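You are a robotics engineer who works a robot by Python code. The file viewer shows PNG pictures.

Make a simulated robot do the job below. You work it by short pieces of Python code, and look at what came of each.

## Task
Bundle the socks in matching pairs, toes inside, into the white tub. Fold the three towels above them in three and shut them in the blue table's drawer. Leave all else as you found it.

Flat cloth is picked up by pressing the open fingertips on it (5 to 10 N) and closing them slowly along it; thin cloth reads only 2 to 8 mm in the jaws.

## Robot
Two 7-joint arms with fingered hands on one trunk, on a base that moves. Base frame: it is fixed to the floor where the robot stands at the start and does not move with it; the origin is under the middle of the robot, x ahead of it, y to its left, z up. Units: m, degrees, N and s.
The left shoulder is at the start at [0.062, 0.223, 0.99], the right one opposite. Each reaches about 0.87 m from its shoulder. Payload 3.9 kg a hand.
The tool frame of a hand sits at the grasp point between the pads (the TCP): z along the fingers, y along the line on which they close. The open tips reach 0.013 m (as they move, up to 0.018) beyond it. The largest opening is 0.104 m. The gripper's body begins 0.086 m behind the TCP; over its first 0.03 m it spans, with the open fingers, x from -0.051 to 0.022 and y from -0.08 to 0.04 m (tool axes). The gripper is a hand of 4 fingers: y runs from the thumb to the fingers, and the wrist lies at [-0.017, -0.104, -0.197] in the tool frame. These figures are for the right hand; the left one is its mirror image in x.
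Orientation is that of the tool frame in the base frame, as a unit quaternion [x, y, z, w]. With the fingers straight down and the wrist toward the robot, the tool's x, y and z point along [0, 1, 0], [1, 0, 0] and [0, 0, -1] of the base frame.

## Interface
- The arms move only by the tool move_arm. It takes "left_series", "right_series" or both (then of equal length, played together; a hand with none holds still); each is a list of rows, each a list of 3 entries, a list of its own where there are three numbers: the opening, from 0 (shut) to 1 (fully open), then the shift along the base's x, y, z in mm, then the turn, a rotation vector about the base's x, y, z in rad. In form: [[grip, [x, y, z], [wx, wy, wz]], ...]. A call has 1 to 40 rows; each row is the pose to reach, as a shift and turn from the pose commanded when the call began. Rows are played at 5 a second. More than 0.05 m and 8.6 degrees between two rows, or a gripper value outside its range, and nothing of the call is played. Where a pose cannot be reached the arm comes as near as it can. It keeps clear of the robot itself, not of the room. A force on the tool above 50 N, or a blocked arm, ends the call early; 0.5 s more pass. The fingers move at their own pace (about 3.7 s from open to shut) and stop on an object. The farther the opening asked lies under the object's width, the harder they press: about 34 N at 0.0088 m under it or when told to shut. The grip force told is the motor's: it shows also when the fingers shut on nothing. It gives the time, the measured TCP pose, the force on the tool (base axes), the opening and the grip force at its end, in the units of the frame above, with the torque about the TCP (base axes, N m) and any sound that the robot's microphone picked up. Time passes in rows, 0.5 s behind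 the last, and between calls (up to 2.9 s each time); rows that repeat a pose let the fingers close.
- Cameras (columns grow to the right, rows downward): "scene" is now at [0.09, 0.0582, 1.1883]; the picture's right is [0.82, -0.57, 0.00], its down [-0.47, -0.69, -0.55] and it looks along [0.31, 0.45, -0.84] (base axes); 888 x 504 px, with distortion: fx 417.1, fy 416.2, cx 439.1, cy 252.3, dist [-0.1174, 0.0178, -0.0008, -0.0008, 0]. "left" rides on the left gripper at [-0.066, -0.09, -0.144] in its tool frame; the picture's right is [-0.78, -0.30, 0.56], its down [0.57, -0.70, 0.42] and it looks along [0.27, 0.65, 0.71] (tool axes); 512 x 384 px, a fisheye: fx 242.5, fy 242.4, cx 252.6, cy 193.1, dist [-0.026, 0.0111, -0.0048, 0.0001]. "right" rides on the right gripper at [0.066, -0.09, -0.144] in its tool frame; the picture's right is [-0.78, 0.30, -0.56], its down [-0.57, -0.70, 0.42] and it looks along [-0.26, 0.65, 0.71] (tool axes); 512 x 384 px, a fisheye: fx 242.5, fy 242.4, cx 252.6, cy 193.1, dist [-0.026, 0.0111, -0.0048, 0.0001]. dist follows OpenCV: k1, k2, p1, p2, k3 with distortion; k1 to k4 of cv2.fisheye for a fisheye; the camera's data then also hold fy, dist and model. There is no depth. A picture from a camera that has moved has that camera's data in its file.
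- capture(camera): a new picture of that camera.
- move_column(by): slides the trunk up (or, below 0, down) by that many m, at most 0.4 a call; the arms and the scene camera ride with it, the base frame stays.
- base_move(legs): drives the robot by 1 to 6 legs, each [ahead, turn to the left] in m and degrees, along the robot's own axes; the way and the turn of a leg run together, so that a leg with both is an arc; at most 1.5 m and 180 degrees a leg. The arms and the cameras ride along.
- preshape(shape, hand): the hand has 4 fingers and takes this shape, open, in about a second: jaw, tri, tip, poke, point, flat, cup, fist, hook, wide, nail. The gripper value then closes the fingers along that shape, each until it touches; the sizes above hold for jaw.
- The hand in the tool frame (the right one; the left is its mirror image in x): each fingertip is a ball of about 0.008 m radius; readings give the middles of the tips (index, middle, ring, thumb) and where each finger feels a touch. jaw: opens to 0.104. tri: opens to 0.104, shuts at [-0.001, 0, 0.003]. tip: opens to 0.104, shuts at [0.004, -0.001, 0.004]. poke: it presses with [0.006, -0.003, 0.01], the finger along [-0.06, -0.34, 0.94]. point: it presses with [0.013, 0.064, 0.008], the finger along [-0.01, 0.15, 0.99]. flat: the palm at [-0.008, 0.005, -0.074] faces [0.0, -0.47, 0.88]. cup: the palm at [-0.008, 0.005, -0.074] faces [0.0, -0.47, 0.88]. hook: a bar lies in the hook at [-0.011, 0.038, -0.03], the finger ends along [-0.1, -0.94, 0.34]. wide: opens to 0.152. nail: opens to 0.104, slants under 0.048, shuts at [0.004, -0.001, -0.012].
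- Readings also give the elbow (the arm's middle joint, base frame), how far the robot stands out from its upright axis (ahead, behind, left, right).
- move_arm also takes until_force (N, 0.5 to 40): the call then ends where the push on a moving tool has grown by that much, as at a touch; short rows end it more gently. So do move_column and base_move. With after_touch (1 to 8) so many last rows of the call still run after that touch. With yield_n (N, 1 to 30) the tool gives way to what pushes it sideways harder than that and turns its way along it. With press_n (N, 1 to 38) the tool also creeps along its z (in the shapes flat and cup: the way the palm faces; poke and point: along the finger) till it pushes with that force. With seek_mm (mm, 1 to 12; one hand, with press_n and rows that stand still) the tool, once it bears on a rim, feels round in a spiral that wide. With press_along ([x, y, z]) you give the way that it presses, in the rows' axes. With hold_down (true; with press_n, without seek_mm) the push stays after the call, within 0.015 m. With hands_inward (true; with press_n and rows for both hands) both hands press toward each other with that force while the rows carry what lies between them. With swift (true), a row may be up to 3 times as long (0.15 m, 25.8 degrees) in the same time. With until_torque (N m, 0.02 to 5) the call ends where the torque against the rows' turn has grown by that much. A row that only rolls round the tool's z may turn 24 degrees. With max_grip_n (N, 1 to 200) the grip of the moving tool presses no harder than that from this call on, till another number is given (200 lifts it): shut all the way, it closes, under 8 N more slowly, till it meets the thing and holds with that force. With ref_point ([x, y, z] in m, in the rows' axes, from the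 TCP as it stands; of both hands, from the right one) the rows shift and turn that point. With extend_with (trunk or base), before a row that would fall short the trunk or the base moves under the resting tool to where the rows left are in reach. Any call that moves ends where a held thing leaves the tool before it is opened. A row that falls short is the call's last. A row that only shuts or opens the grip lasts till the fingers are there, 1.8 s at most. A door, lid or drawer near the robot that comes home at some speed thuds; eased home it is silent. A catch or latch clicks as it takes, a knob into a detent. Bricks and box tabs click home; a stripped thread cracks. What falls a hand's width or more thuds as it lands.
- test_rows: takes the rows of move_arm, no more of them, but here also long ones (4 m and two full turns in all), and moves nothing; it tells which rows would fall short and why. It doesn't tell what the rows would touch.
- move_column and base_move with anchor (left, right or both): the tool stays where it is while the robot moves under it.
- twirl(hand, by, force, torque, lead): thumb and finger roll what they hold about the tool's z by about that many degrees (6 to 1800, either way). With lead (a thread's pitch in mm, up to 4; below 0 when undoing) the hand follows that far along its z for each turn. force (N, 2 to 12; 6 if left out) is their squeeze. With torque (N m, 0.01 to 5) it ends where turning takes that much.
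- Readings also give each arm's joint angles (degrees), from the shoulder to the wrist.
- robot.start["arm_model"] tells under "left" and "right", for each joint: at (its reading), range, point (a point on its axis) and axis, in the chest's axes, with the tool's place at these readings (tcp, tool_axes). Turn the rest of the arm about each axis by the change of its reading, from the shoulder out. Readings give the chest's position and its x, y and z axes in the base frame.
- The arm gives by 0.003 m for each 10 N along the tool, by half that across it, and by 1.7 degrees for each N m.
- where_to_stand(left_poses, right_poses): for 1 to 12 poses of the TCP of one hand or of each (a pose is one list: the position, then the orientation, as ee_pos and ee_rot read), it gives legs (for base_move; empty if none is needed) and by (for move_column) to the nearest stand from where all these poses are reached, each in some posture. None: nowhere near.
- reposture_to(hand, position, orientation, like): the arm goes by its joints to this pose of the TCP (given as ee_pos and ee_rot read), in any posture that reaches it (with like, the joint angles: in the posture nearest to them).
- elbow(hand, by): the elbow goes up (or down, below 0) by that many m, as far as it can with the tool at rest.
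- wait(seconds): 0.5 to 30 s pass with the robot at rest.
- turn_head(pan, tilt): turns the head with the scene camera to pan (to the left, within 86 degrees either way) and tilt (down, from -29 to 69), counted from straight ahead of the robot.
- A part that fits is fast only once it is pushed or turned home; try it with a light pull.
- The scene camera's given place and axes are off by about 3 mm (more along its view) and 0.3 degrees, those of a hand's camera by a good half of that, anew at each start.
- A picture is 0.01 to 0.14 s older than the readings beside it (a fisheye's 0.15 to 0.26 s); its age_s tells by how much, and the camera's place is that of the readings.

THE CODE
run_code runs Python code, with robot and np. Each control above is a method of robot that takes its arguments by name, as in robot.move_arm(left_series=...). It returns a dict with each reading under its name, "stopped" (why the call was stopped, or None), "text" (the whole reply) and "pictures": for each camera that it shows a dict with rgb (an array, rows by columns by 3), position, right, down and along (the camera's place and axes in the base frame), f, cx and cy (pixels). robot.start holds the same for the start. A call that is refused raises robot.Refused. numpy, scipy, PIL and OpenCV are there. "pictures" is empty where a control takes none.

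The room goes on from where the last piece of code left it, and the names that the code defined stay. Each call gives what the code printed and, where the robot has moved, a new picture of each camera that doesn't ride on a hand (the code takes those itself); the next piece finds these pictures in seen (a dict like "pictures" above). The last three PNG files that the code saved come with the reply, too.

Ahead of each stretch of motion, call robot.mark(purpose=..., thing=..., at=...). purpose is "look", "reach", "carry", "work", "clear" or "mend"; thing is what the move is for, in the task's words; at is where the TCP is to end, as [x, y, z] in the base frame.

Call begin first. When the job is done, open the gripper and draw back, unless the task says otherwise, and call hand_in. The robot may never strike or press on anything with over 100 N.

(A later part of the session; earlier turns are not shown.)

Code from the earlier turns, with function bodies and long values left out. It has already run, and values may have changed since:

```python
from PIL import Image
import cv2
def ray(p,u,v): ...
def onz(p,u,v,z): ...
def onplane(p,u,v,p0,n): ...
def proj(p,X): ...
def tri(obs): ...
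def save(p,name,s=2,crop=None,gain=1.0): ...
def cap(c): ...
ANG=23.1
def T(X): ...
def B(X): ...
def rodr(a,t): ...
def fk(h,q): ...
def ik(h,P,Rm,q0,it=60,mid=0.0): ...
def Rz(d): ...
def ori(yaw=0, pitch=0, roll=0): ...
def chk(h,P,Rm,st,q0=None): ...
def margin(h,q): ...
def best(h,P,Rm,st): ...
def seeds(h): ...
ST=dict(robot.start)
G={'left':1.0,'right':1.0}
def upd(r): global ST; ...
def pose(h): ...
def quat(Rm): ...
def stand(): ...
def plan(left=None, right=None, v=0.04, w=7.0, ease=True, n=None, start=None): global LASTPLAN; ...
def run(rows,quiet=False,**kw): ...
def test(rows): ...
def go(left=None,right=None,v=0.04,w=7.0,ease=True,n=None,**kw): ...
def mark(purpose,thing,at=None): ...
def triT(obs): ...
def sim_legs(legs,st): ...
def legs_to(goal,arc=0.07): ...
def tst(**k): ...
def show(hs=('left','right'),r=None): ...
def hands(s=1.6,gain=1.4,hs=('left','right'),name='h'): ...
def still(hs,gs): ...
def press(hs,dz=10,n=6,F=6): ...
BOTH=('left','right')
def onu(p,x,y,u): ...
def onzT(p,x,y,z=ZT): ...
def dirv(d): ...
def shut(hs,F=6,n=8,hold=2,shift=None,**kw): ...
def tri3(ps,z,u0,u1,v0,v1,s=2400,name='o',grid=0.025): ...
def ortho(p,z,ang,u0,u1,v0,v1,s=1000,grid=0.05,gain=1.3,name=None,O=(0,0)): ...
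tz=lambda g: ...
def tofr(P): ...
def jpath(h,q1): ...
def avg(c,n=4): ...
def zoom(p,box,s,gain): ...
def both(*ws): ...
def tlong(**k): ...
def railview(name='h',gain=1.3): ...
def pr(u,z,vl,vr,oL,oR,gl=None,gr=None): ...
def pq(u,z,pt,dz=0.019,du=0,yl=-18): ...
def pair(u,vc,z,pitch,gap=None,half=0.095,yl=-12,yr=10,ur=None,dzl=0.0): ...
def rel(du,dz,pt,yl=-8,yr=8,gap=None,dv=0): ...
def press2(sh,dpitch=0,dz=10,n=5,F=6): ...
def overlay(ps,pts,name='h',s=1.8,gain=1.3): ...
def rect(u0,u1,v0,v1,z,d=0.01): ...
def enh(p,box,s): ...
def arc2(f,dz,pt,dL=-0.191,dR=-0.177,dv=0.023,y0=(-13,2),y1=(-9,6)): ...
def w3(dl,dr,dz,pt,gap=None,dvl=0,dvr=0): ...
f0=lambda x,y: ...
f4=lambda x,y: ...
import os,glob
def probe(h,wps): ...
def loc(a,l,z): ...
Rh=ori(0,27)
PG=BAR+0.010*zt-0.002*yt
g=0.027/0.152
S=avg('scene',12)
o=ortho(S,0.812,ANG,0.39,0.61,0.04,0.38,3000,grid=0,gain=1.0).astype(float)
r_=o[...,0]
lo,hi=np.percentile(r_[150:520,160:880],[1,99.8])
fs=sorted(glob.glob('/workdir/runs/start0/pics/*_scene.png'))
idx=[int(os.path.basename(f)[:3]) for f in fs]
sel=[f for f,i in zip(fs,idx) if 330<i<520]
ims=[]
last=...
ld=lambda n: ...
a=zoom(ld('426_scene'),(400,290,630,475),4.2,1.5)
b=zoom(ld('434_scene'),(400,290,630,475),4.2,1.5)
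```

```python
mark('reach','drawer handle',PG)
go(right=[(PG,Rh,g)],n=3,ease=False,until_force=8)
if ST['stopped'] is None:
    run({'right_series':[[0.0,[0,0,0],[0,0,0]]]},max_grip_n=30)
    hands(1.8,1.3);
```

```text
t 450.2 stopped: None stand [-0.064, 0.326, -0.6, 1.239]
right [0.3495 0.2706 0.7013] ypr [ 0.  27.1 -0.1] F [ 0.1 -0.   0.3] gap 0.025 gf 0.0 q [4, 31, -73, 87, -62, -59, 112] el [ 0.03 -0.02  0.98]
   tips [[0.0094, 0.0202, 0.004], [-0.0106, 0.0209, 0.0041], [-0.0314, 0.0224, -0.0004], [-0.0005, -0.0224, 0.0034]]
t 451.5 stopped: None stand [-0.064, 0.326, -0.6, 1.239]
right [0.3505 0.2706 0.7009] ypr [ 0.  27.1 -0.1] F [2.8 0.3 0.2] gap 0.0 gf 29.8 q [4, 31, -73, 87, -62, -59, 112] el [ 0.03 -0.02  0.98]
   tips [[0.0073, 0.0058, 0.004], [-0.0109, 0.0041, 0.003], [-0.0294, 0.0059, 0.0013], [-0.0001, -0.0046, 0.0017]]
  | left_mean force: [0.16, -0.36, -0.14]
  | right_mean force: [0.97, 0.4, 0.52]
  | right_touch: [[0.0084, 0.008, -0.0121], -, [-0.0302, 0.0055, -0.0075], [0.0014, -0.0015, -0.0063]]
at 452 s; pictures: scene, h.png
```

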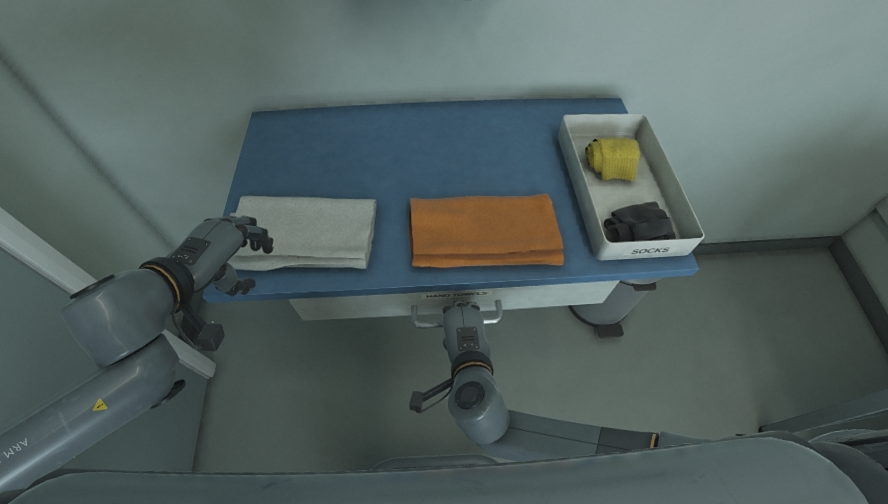

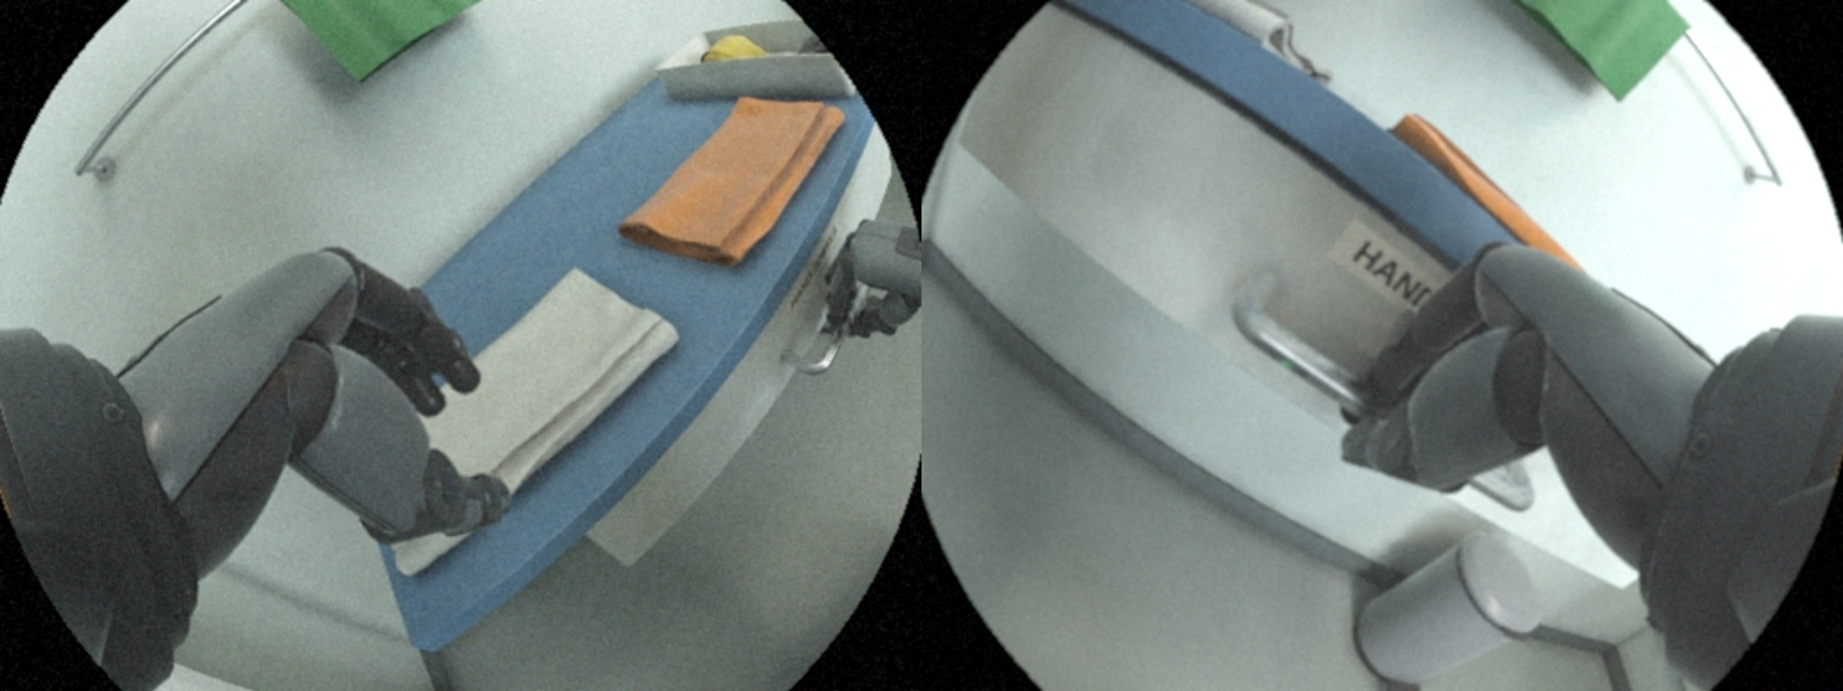

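```python
P0=pose('right')[0].copy()
mark('work','drawer',P0-[0.23,0,0])
go(right=[(P0-[0.23,0,0],None,0.0)],v=0.02,until_force=25)
hands(1.8,1.3);
```

```text
t 461.2 stopped: None stand [-0.064, 0.326, -0.6, 1.238]
right [0.121  0.2716 0.7007] ypr [-0.1 26.9  0. ] F [3.1 3.6 0.3] gap 0.0 gf 30.1 q [-15, 37, -86, 93, -82, -76, 122] el [-0.07 -0.04  1.  ]
   tips [[0.0069, 0.0041, 0.0046], [-0.011, 0.0007, 0.0011], [-0.0308, 0.0039, -0.0003], [-0.0002, -0.0039, 0.002]]
  | right_touch: [[0.0081, 0.0066, -0.0119], -, [-0.0301, 0.0043, -0.0088], [-0.0001, -0.0017, -0.0048]]
at 461 s; pictures: scene, h.png
```

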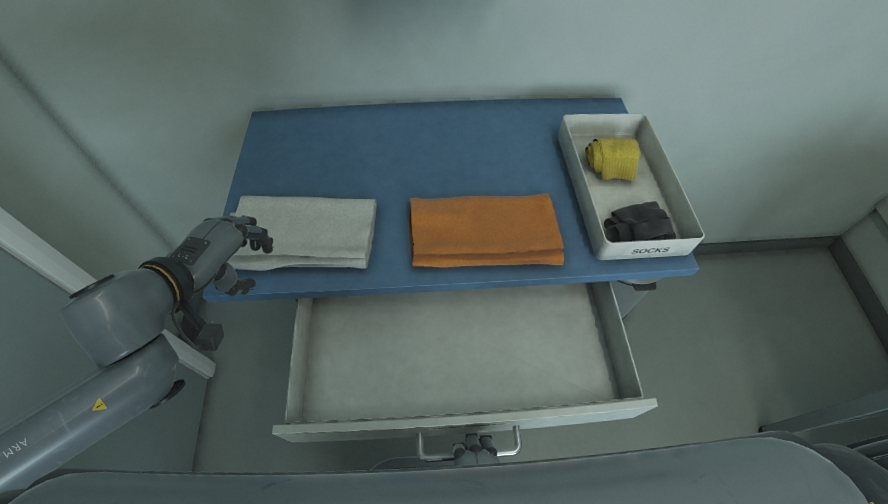

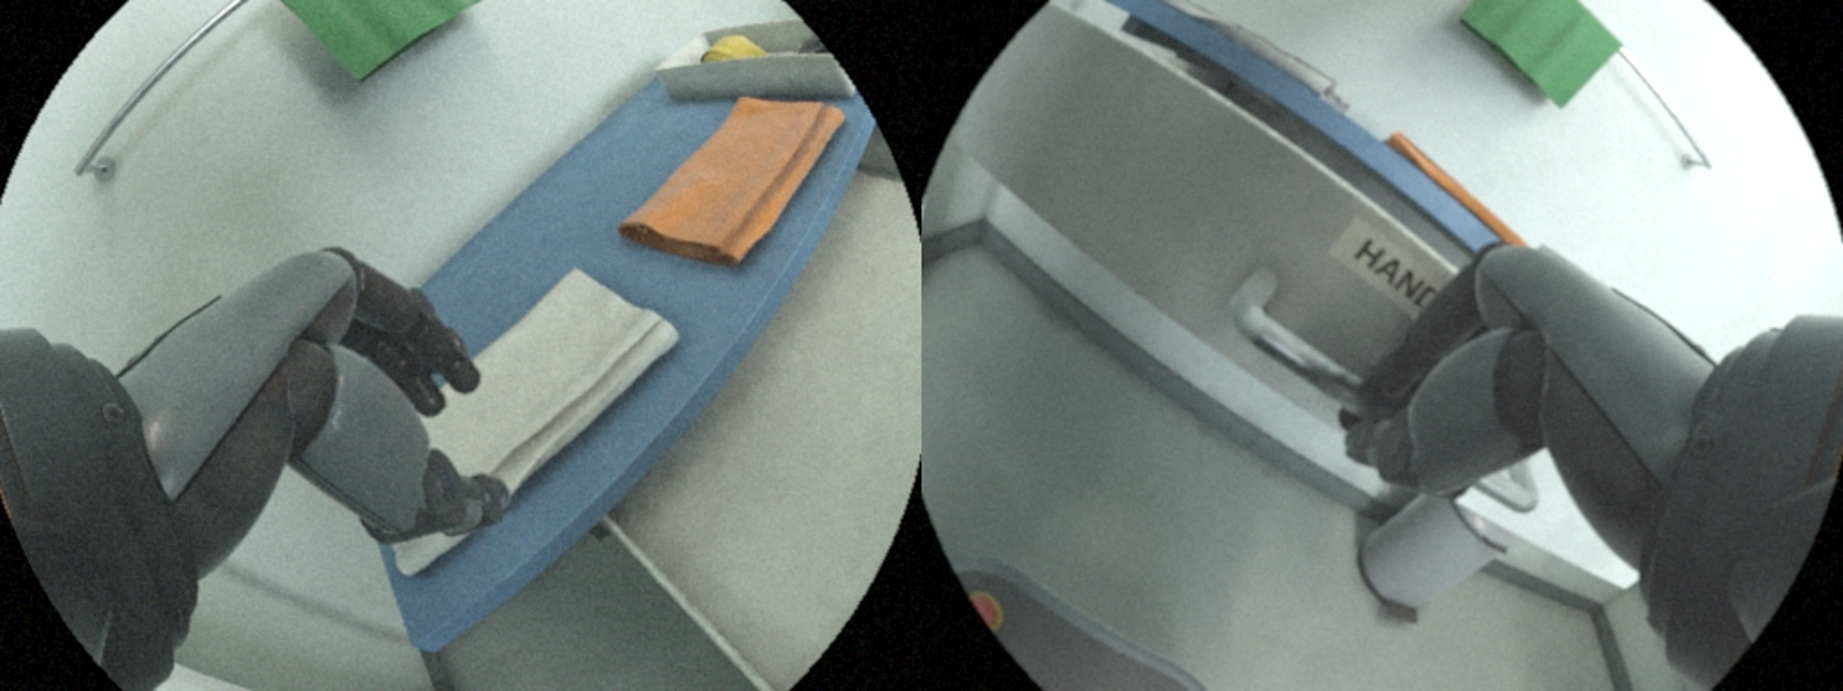

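```python
S=avg('scene',8); HL=avg('left',6)
Image.fromarray(np.hstack([zoom(S,(260,280,340,450),5,1.7),zoom(S,(575,270,675,440),5,1.7),zoom(HL,(440,50,512,135),10,1.7),zoom(HL,(320,270,400,355),10,1.5)])).save('z.png')
```

```text
at 461 s; pictures: none, as the robot has not moved
```

View /workdir/runs/start0/z.png

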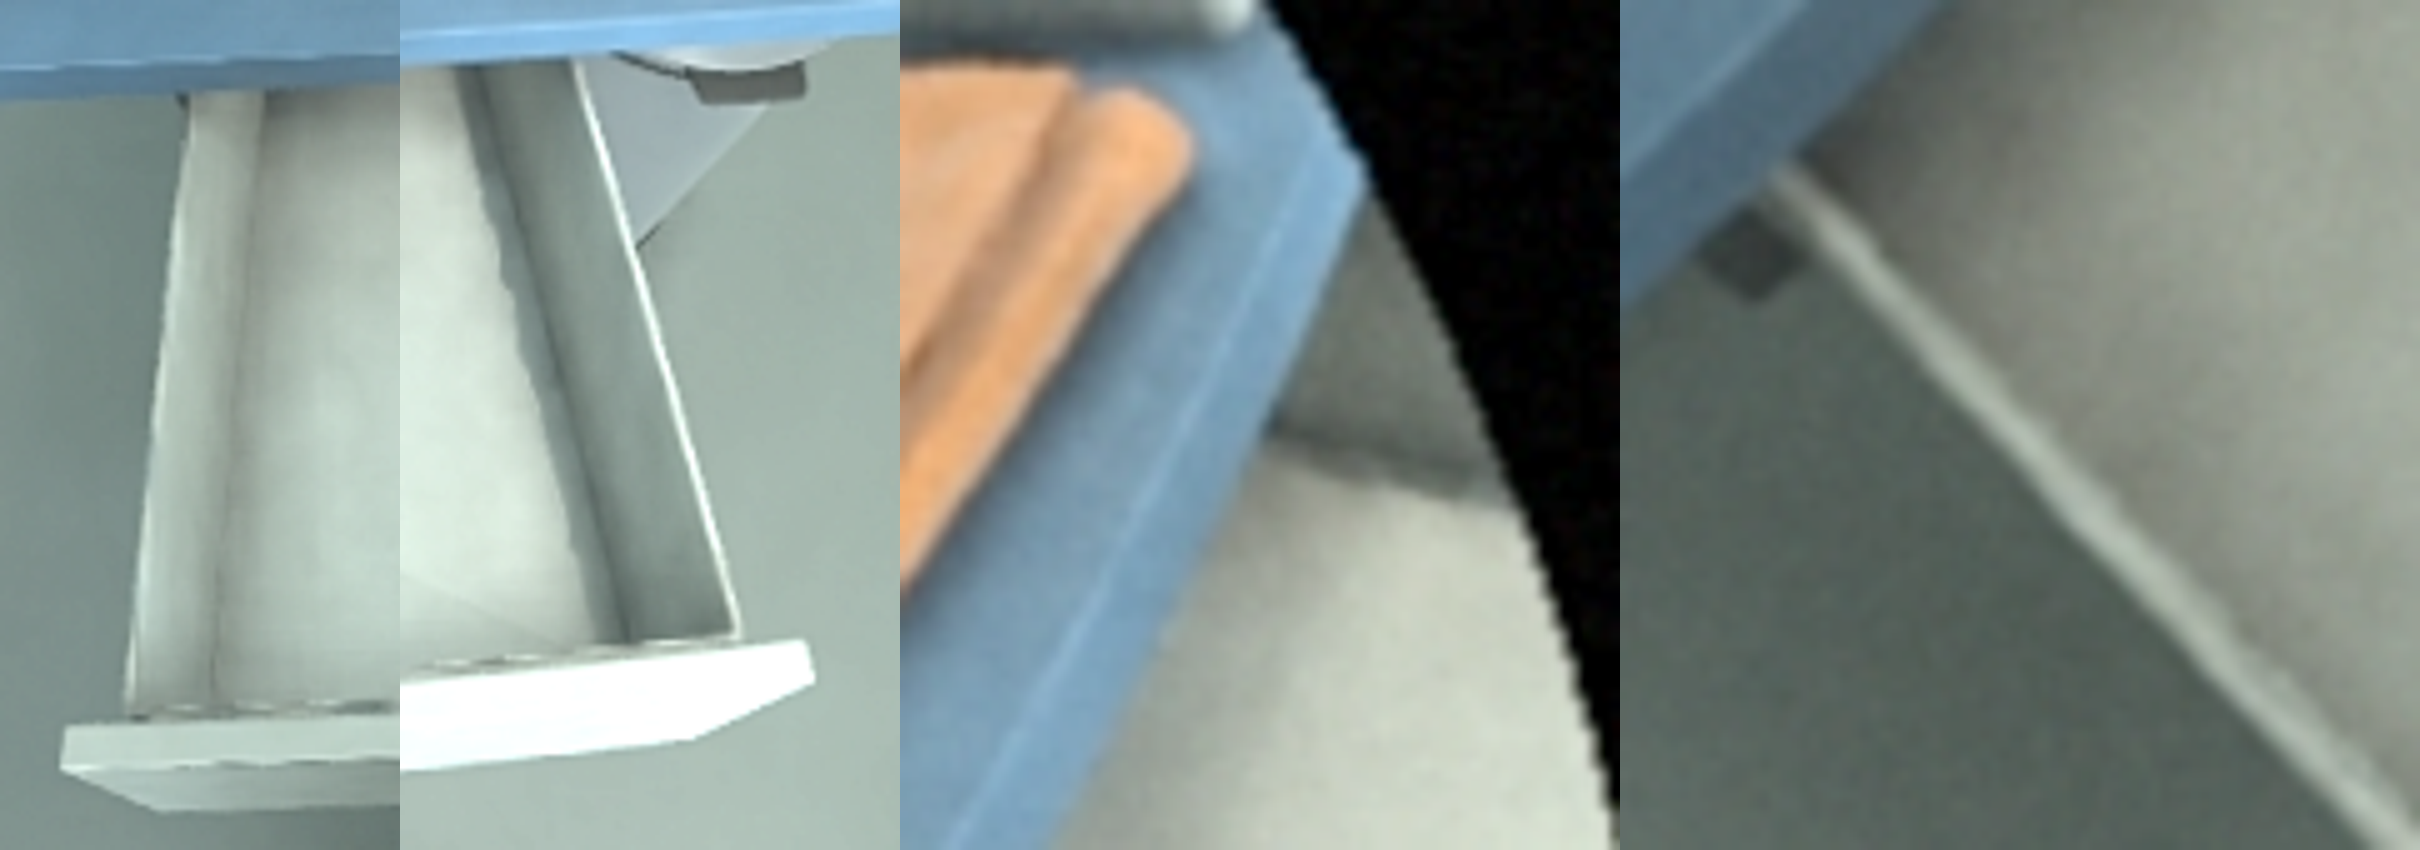

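```python
fl=lambda x,y:(260+x/5-.5,280+y/5-.5); fr=lambda x,y:(575+(x-400)/5-.5,270+y/5-.5)
for z in (0.77,0.765,0.76):
    print('front top',z,[onzT(S,*q,z).tolist() for q in (fl(62,768),fl(66,727),fr(815,680),fr(805,641))])
for z in (0.765,0.755,0.745,0.735):
    print('wall top',z,[onzT(S,*q,z).tolist() for q in (fl(192,100),fl(133,712),fr(574,62),fr(733,632))], onzT(HL,320+(1800-1620)/10-.5,270+195/10-.5,z),onzT(HL,320+(2380-1620)/10-.5,270+815/10-.5,z))
for z in (0.68,0.67,0.66,0.65):
    print('floor',z,[onzT(S,*q,z).tolist() for q in (fl(265,95),fl(213,700),fr(482,68),fr(630,638))], onzT(HL,440+(1380-900)/10-.5,50+452/10-.5,z))
print('front bottom',[ (z,onzT(S,*fl(155,810),z).tolist(),onzT(S,*fr(695,738),z).tolist()) for z in (0.67,0.66,0.65)])
```

```text
front top 0.77 [[0.158, 0.572, 0.77], [0.17, 0.572, 0.77], [0.158, -0.034, 0.77], [0.17, -0.035, 0.77]]
front top 0.765 [[0.159, 0.574, 0.765], [0.171, 0.574, 0.765], [0.159, -0.037, 0.765], [0.171, -0.037, 0.765]]
front top 0.76 [[0.16, 0.576, 0.76], [0.172, 0.576, 0.76], [0.159, -0.04, 0.76], [0.172, -0.04, 0.76]]
wall top 0.765 [[0.388, 0.555, 0.765], [0.175, 0.553, 0.765], [0.387, -0.015, 0.765], [0.177, -0.014, 0.765]] [0.391 0.554 0.765] [0.277 0.555 0.765]
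wall top 0.755 [[0.393, 0.558, 0.755], [0.177, 0.556, 0.755], [0.392, -0.02, 0.755], [0.178, -0.019, 0.755]] [0.397 0.555 0.755] [0.279 0.555 0.755]
wall top 0.745 [[0.398, 0.562, 0.745], [0.179, 0.56, 0.745], [0.397, -0.025, 0.745], [0.18, -0.024, 0.745]] [0.403 0.555 0.745] [0.28  0.556 0.745]
wall top 0.735 [[0.403, 0.565, 0.735], [0.181, 0.563, 0.735], [0.402, -0.03, 0.735], [0.182, -0.029, 0.735]] [0.409 0.555 0.735] [0.282 0.556 0.735]
floor 0.68 [[0.431, 0.555, 0.68], [0.194, 0.554, 0.68], [0.429, -0.018, 0.68], [0.194, -0.017, 0.68]] [ 0.407 -0.014  0.68 ]
floor 0.67 [[0.436, 0.558, 0.67], [0.196, 0.557, 0.67], [0.434, -0.022, 0.67], [0.196, -0.021, 0.67]] [ 0.412 -0.029  0.67 ]
floor 0.66 [[0.441, 0.561, 0.66], [0.198, 0.56, 0.66], [0.439, -0.027, 0.66], [0.198, -0.026, 0.66]] [ 0.417 -0.045  0.66 ]
floor 0.65 [[0.446, 0.564, 0.65], [0.2, 0.563, 0.65], [0.444, -0.031, 0.65], [0.2, -0.03, 0.65]] [ 0.422 -0.061  0.65 ]
front bottom [(0.67, [0.159, 0.575, 0.67], [0.158, -0.036, 0.67]), (0.66, [0.16, 0.578, 0.66], [0.159, -0.041, 0.66]), (0.65, [0.161, 0.581, 0.65], [0.161, -0.046, 0.65])]
at 461 s; pictures: none, as the robot has not moved
```

```python
DZ=0.679
ortho(S,0.803,ANG,0.36,0.64,-0.08,0.74,2200,grid=0.025,gain=1.2,name='o');
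Rr=lambda p: ori(0,p)
W=[((0.112,0.271,0.735),Rr(22),g),((0.115,0.265,0.79),Rr(14),g),((0.21,0.22,0.83),ori(3,9),0.036/0.152),((0.36,0.14,0.855),ori(6,5),0.04/0.152),((0.437,0.119,0.836),ori(6,3),0.04/0.152)]
print(probe('right',W))
```

```text
['every row is in reach']
at 461 s; pictures: scene, o.png
```

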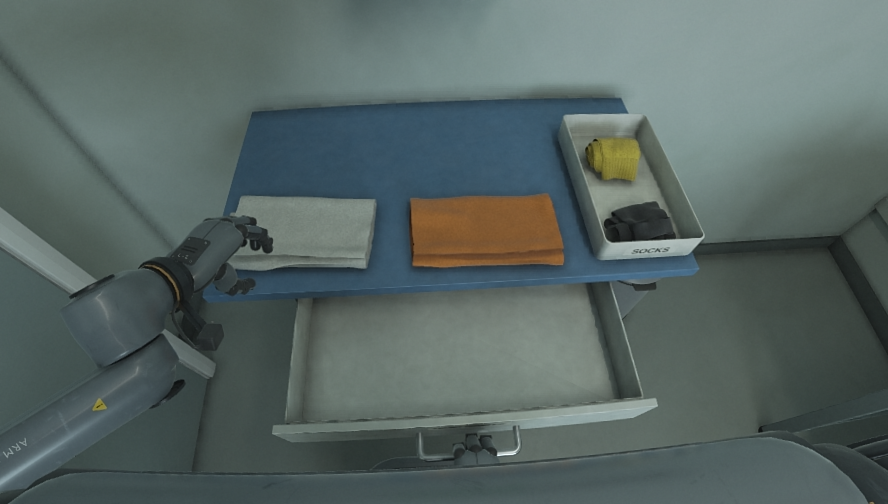

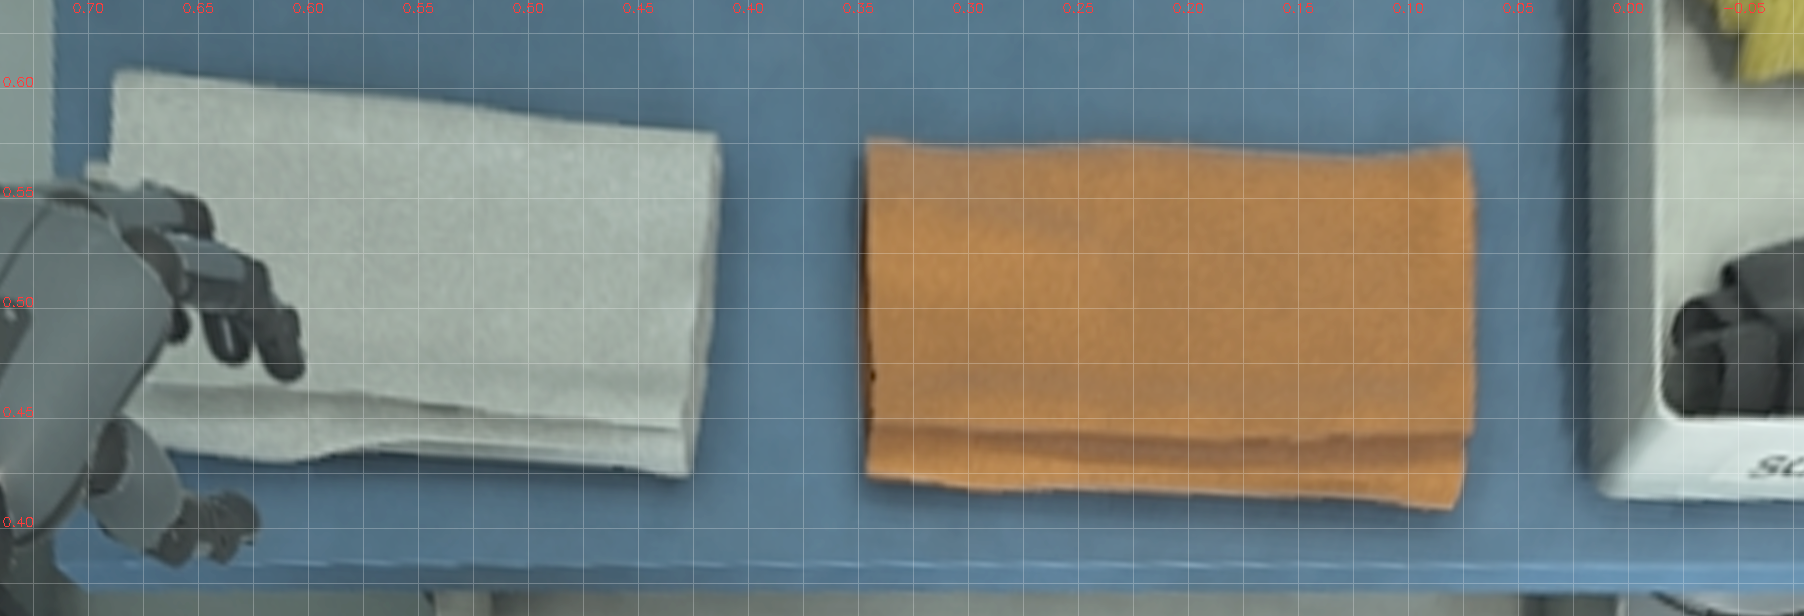

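```python
mark('clear','drawer handle',pose('right')[0])
run({'right_series':[[0.026/0.152,[0,0,0],[0,0,0]]]},quiet=True)
gR=0.04/0.152; gL=0.04/0.104
WR=[((0.110,0.271,0.735),Rr(22),g),((0.115,0.262,0.79),Rr(14),g),((0.21,0.21,0.83),ori(3,9),0.036/0.152),((0.36,0.135,0.858),ori(6,5),gR),((0.433,0.120,0.836),ori(7,4),gR)]
WL=[((0.375,0.55,0.925),ori(-16,17),gL),((0.385,0.51,0.915),ori(-14,14),gL),((0.41,0.43,0.895),ori(-11,10),gL),((0.437,0.34,0.865),ori(-8,6),gL),((0.447,0.315,0.840),ori(-8,4),gL)]
tst(left=WL,right=WR)
mark('reach','orange towel',(0.44,0.2175,0.836))
go(left=WL,right=WR,v=0.032,w=6)
S=avg('scene',3); HL=avg('left',3); HR=avg('right',3)
save(np.hstack([HL['rgb'],HR['rgb']]),'h',1.8,gain=1.3)
Image.fromarray(np.hstack([ortho(p,0.805,ANG,0.36,0.62,0.03,0.39,1700,grid=0.025,gain=1.15) for p in (S,HL,HR)])).save('o.png')
```

```text
13 ['every row is in reach']
t 467.2 stopped: None stand [-0.064, 0.326, -0.6, 1.239]
left [0.4475 0.3146 0.8397] ypr [-7.9  4.1  0.1] F [ 0.1 -0.2 -0.2] gap 0.0377 gf 0.2 q [21, 23, -58, 105, -6, -74, 62] el [0.14 0.63 0.99]
   tips [[-0.0078, 0.0261, 0.0045], [0.0107, 0.0278, 0.004], [0.0315, 0.0278, -0.0006], [0.0004, -0.0282, 0.0031]]
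right [0.4338 0.1195 0.8371] ypr [6.9 4.  0.2] F [ 0.1 -0.4  0.1] gap 0.0382 gf 0.1 q [24, 71, -66, 121, 7, -48, 78] el [ 0.1  -0.16  1.14]
   tips [[0.0093, 0.0289, 0.0047], [-0.011, 0.0272, 0.0038], [-0.0327, 0.0274, 0.001], [-0.0003, -0.0293, 0.0037]]
at 467 s; pictures: scene, h.png, o.png
```

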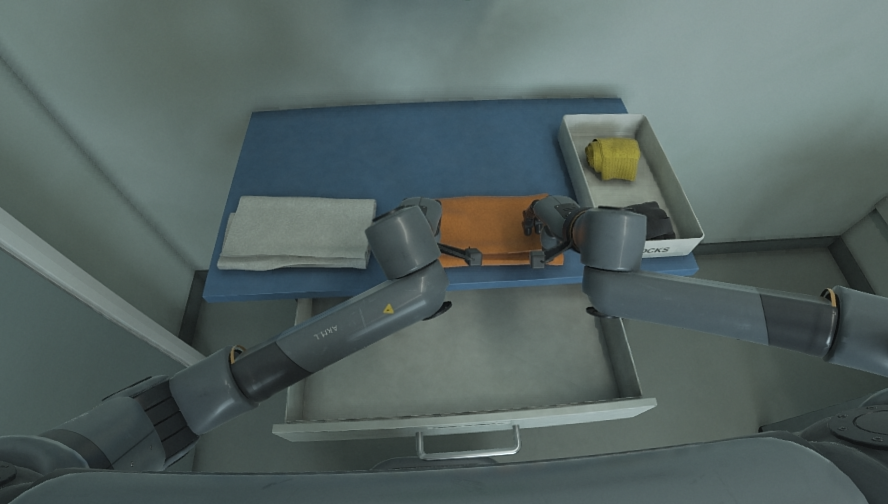

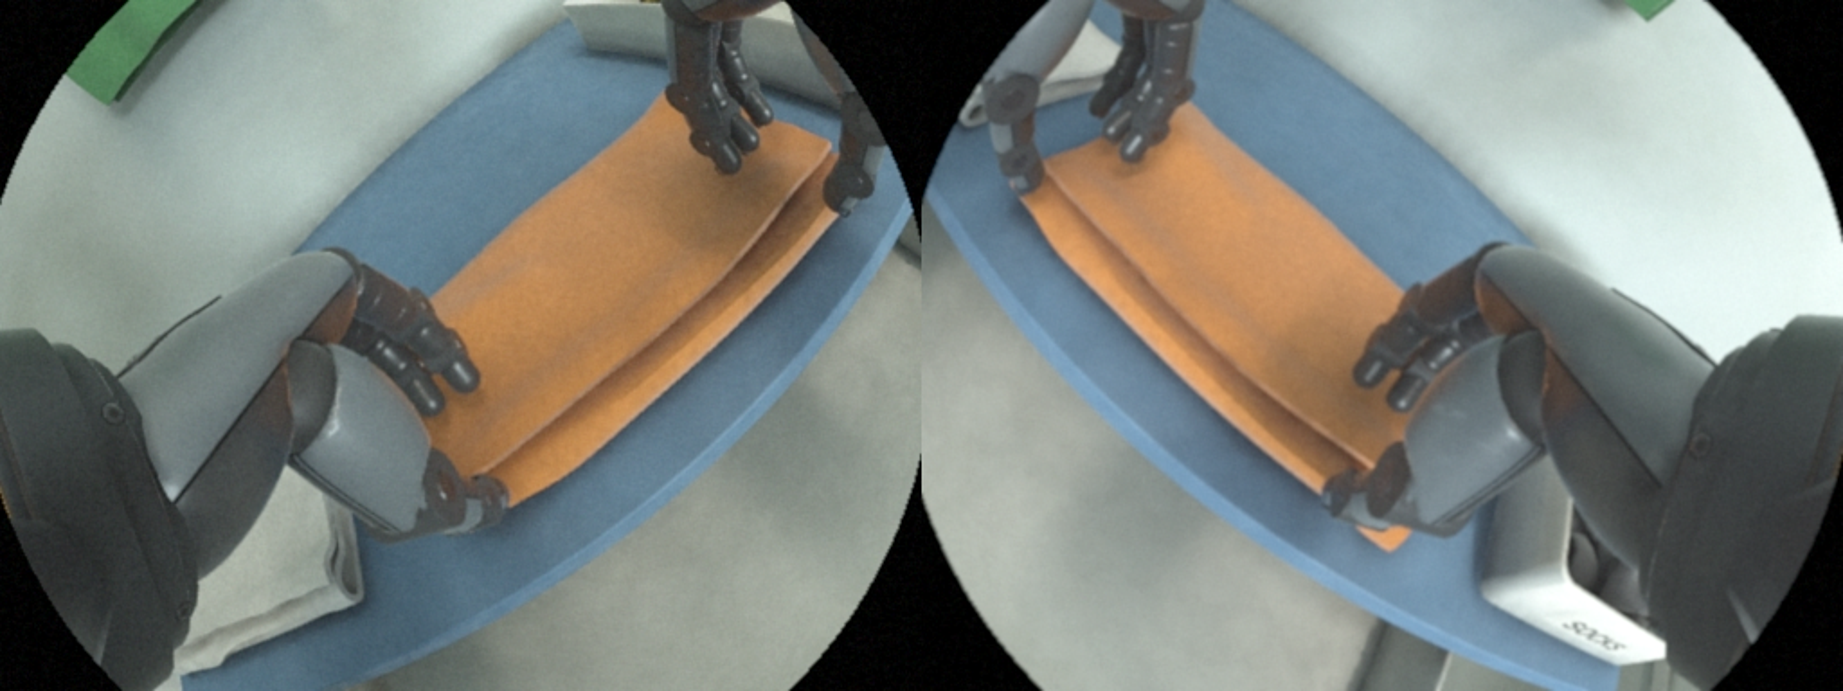

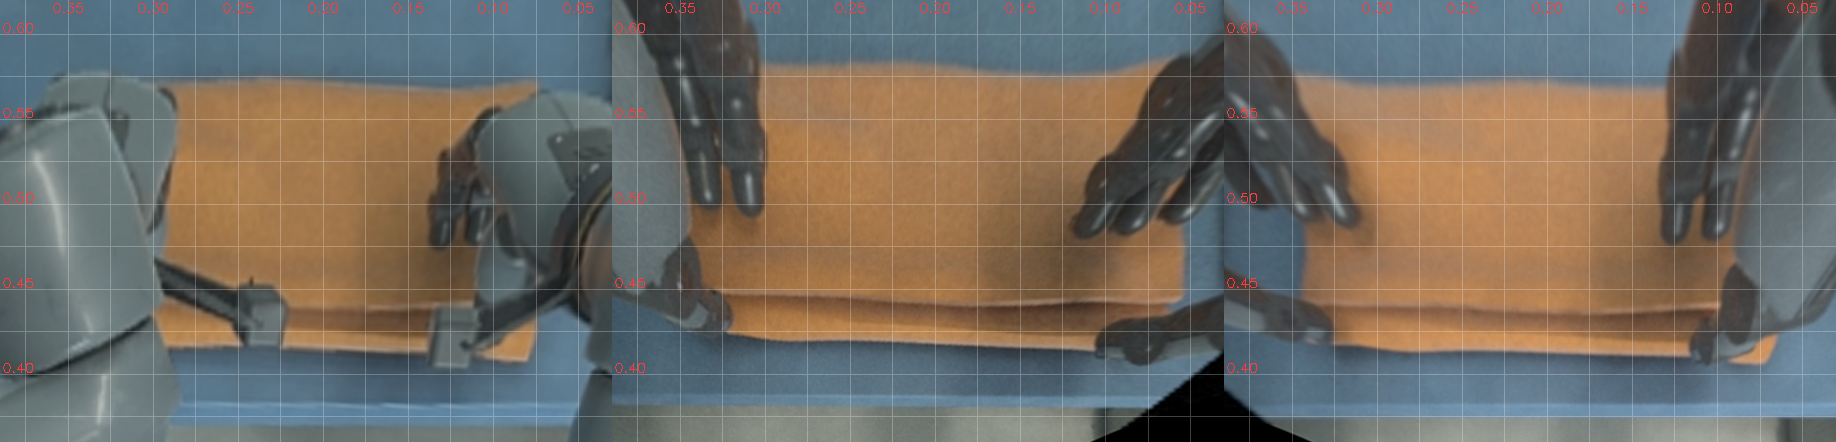

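```python
mark('work','orange towel',(0.443,0.2175,0.816))
def press3(sh,dz=18,n=6,F=6,k=3):
    rows={h+'_series':[[G[h],(B(np.array(sh[h])*1000*min(1,(i+1)/k))+[0,0,-dz*min(1,(i+1)/k)]).tolist(),[0,0,0]] for i in range(n)] for h in sh}
    return run(rows,press_n=F,press_along=[0,0,-1])
press3({'left':[-0.002,0,0],'right':[-0.001,0,0]},dz=17)
shut(BOTH,6,n=7,shift=[0.003,0,0],max_grip_n=17)
hands(1.8,1.3);
```

```text
t 468.7 stopped: None stand [-0.064, 0.326, -0.6, 1.239]
left [0.4455 0.3142 0.8188] ypr [-7.9  4.7  0. ] F [0.8 0.6 7.1] gap 0.0385 gf 0.0 q [20, 23, -59, 102, -8, -70, 63] el [0.13 0.63 0.98]
   tips [[-0.0087, 0.028, 0.004], [0.0107, 0.0278, 0.004], [0.0315, 0.0278, -0.0006], [0.0004, -0.0282, 0.0031]]
right [0.4331 0.1199 0.8162] ypr [6.8 4.7 0.1] F [ 1.3 -1.5  5.9] gap 0.0387 gf 0.1 q [22, 68, -66, 118, 3, -46, 79] el [ 0.1  -0.15  1.13]
   tips [[0.0093, 0.0289, 0.0047], [-0.0115, 0.0269, 0.0039], [-0.0325, 0.0279, -0.0011], [-0.0003, -0.0293, 0.0037]]
  | left_mean force: [0.86, 0.78, 6.89]
  | right_mean force: [1.11, -1.28, 6.48]
t 471.2 stopped: None stand [-0.064, 0.326, -0.6, 1.239]
left [0.4478 0.3133 0.8202] ypr [-8.1  4.6 -0.1] F [ 0.6 -1.7  6.6] gap 0.0117 gf 17.2 q [20, 23, -59, 102, -8, -70, 63] el [0.13 0.63 0.99]
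   tips [[-0.0079, 0.0126, 0.0043], [0.0107, 0.0152, 0.0043], [0.0297, 0.0103, 0.0005], [-0.0012, -0.0072, 0.0012]]
right [0.4358 0.1217 0.8169] ypr [7.1 4.5 0.3] F [0.6 1.9 5.9] gap 0.0138 gf 17.1 q [23, 68, -66, 117, 4, -46, 79] el [ 0.1  -0.15  1.13]
   tips [[0.0077, 0.0142, 0.003], [-0.0117, 0.0147, 0.0031], [-0.0299, 0.0112, 0.0007], [0.002, -0.0067, 0.0008]]
  | left_mean force: [1.33, -1.61, 6.53]
  | right_mean force: [-0.32, 1.83, 6.59]
at 471 s; pictures: scene, h.png
```

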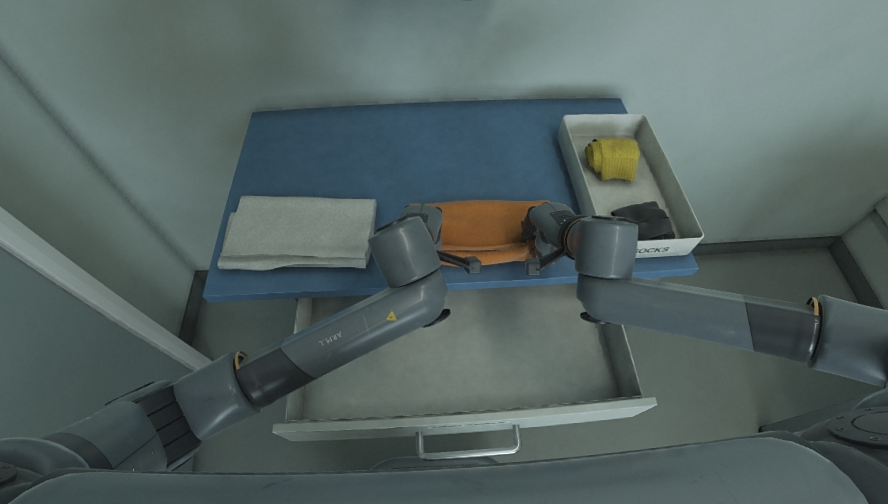

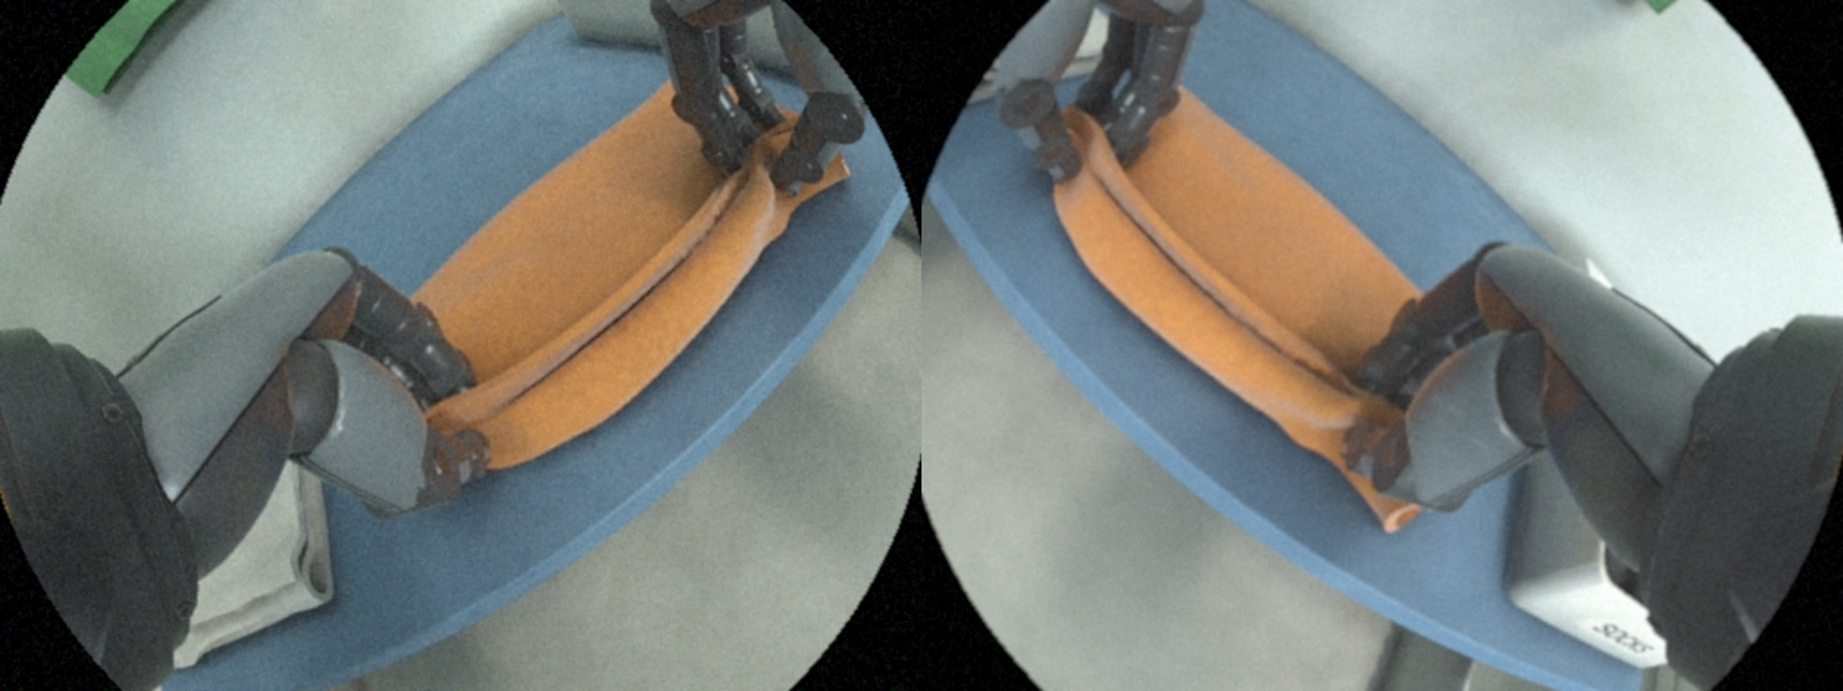

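```python
PL=pose('left')[0].copy(); PR=pose('right')[0].copy()
def tw(du,dv,dz,pt,gap=None,sk=0.0,yl=-8,yr=7): return (PL+[du-sk,dv,dz],ori(yl,pt),None if gap is None else gap/0.104),(PR+[du+sk,dv,dz],ori(yr,pt),None if gap is None else gap/0.152)
W1=both(tw(-0.022,-0.011,0.013,4),tw(-0.112,-0.059,0.01,3,sk=0.002))
W2=both(tw(-0.143,-0.067,-0.04,2,sk=0.002),tw(-0.167,-0.072,-0.088,1,sk=0.002),tw(-0.181,-0.072,-0.111,0,sk=0.002))
tlong(left=W1['left']+W2['left'],right=W1['right']+W2['right'])
mark('carry','orange towel',(0.33,0.158,0.828))
go(**W1,v=0.02)
hands(1.8,1.3);
```

```text
['every row is in reach']
t 473.5 stopped: None stand [-0.064, 0.326, -0.6, 1.237]
left [0.3344 0.2555 0.8262] ypr [-8.   2.5  0.1] F [-0.1 -2.8 -0.3] gap 0.0088 gf 16.9 q [14, 17, -70, 110, -18, -83, 69] el [0.09 0.6  0.96]
   tips [[-0.0079, 0.0126, 0.0043], [0.0113, 0.0134, 0.0034], [0.0307, 0.008, 0.0004], [-0.0012, -0.0072, 0.0012]]
right [0.3252 0.0612 0.8237] ypr [ 6.7  2.6 -0.1] F [ 0.1  2.1 -0.1] gap 0.0099 gf 17.2 q [4, 89, -62, 131, -11, -39, 93] el [ 0.02 -0.19  1.21]
   tips [[0.0089, 0.0145, 0.0039], [-0.0105, 0.0136, 0.004], [-0.0302, 0.0069, 0.0002], [0.0022, -0.0073, 0.0015]]
at 474 s; pictures: scene, h.png
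```

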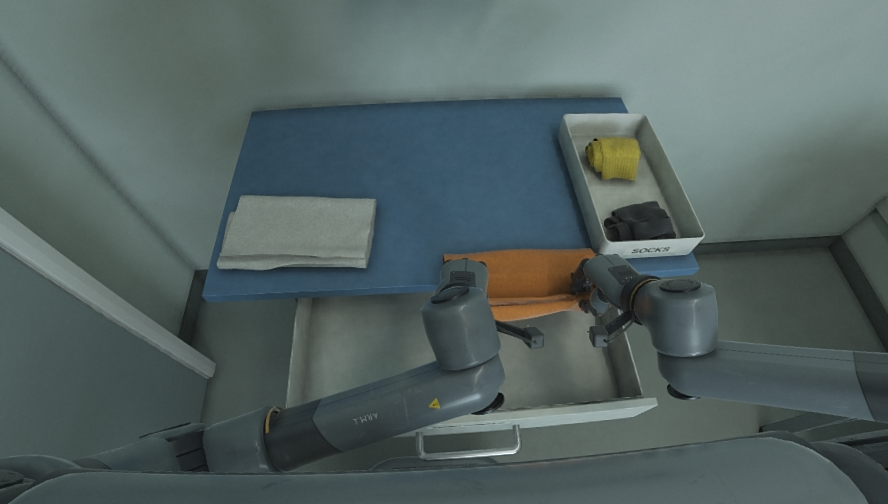

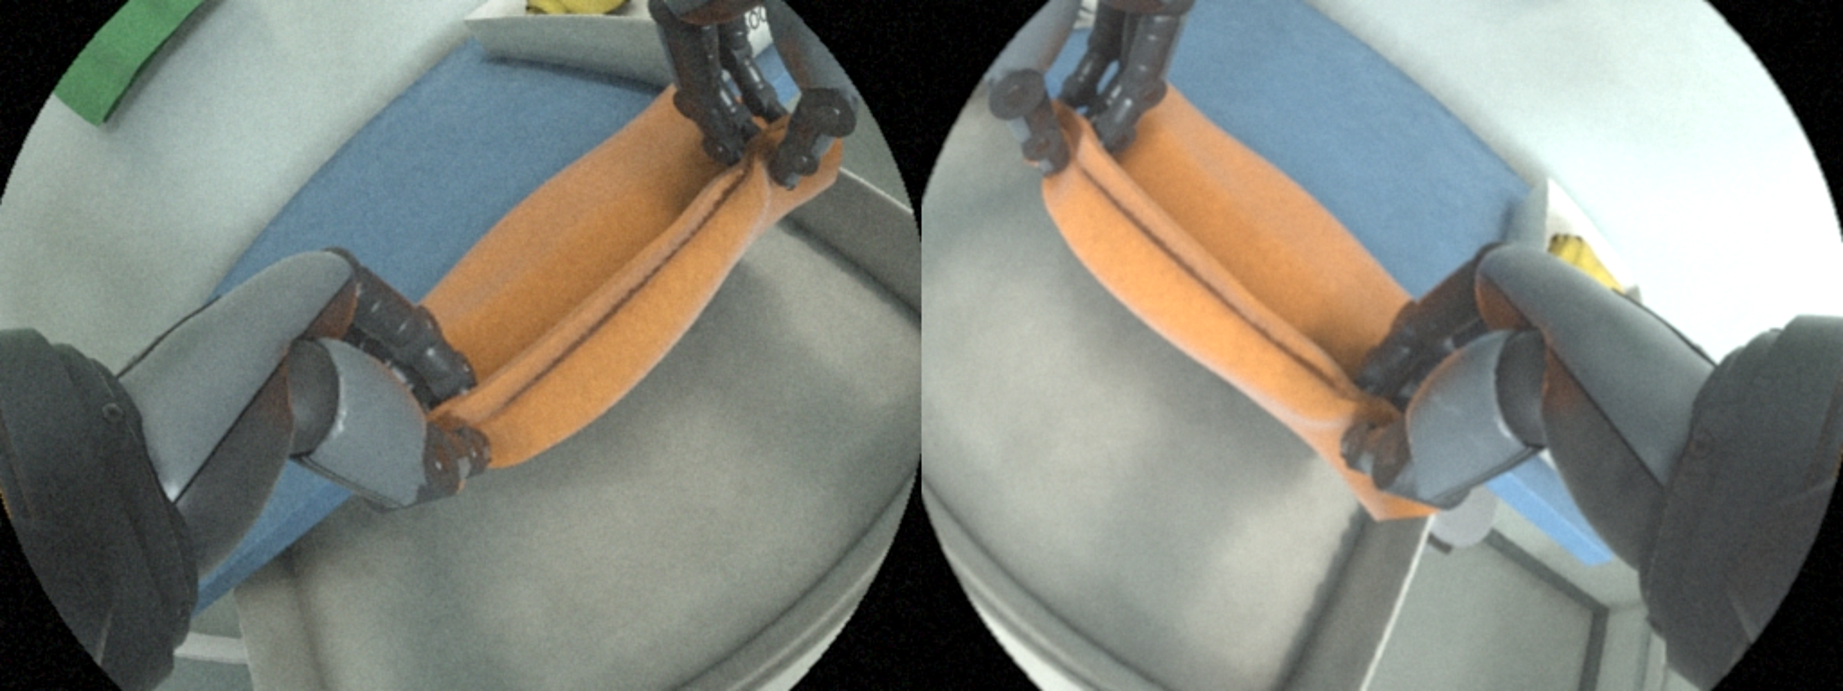

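```python
PL=PL-[0,0.0015,0]; PR=PR+[0,0.0015,0]
W2=both(tw(-0.143,-0.067,-0.04,2,sk=0.002),tw(-0.167,-0.072,-0.088,1,sk=0.002),tw(-0.181,-0.072,-0.110,0,sk=0.002))
mark('carry','orange towel',(0.261,0.145,0.708))
go(**W2,v=0.018)
S=avg('scene',3); HL=avg('left',3); HR=avg('right',3)
save(np.hstack([HL['rgb'],HR['rgb']]),'h',1.8,gain=1.3)
Image.fromarray(np.hstack([ortho(p,0.688,ANG,0.17,0.47,-0.04,0.32,1700,grid=0.025,gain=1.15) for p in (S,HL,HR)])).save('o.png')
```

```text
t 476.1 stopped: None stand [-0.064, 0.326, -0.6, 1.238]
left [0.2646 0.2398 0.7109] ypr [-7.9 -0.1  0.1] F [-0.2 -1.   1.4] gap 0.0075 gf 17.0 q [7, 15, -79, 94, -27, -72, 81] el [0.05 0.59 0.95]
   tips [[-0.0078, 0.0125, 0.0038], [0.0104, 0.0124, 0.0041], [0.0307, 0.008, 0.0004], [-0.0005, -0.007, 0.002]]
right [0.2569 0.0511 0.7071] ypr [ 7.  -0.1 -0.1] F [ 0.1 -0.2  0.6] gap 0.0099 gf 16.9 q [-8, 75, -63, 113, -32, -33, 101] el [-0.01 -0.17  1.14]
   tips [[0.007, 0.0131, 0.0029], [-0.0105, 0.0136, 0.004], [-0.0302, 0.0069, 0.0002], [0.0022, -0.0073, 0.0015]]
at 478 s; pictures: scene, h.png, o.png
```

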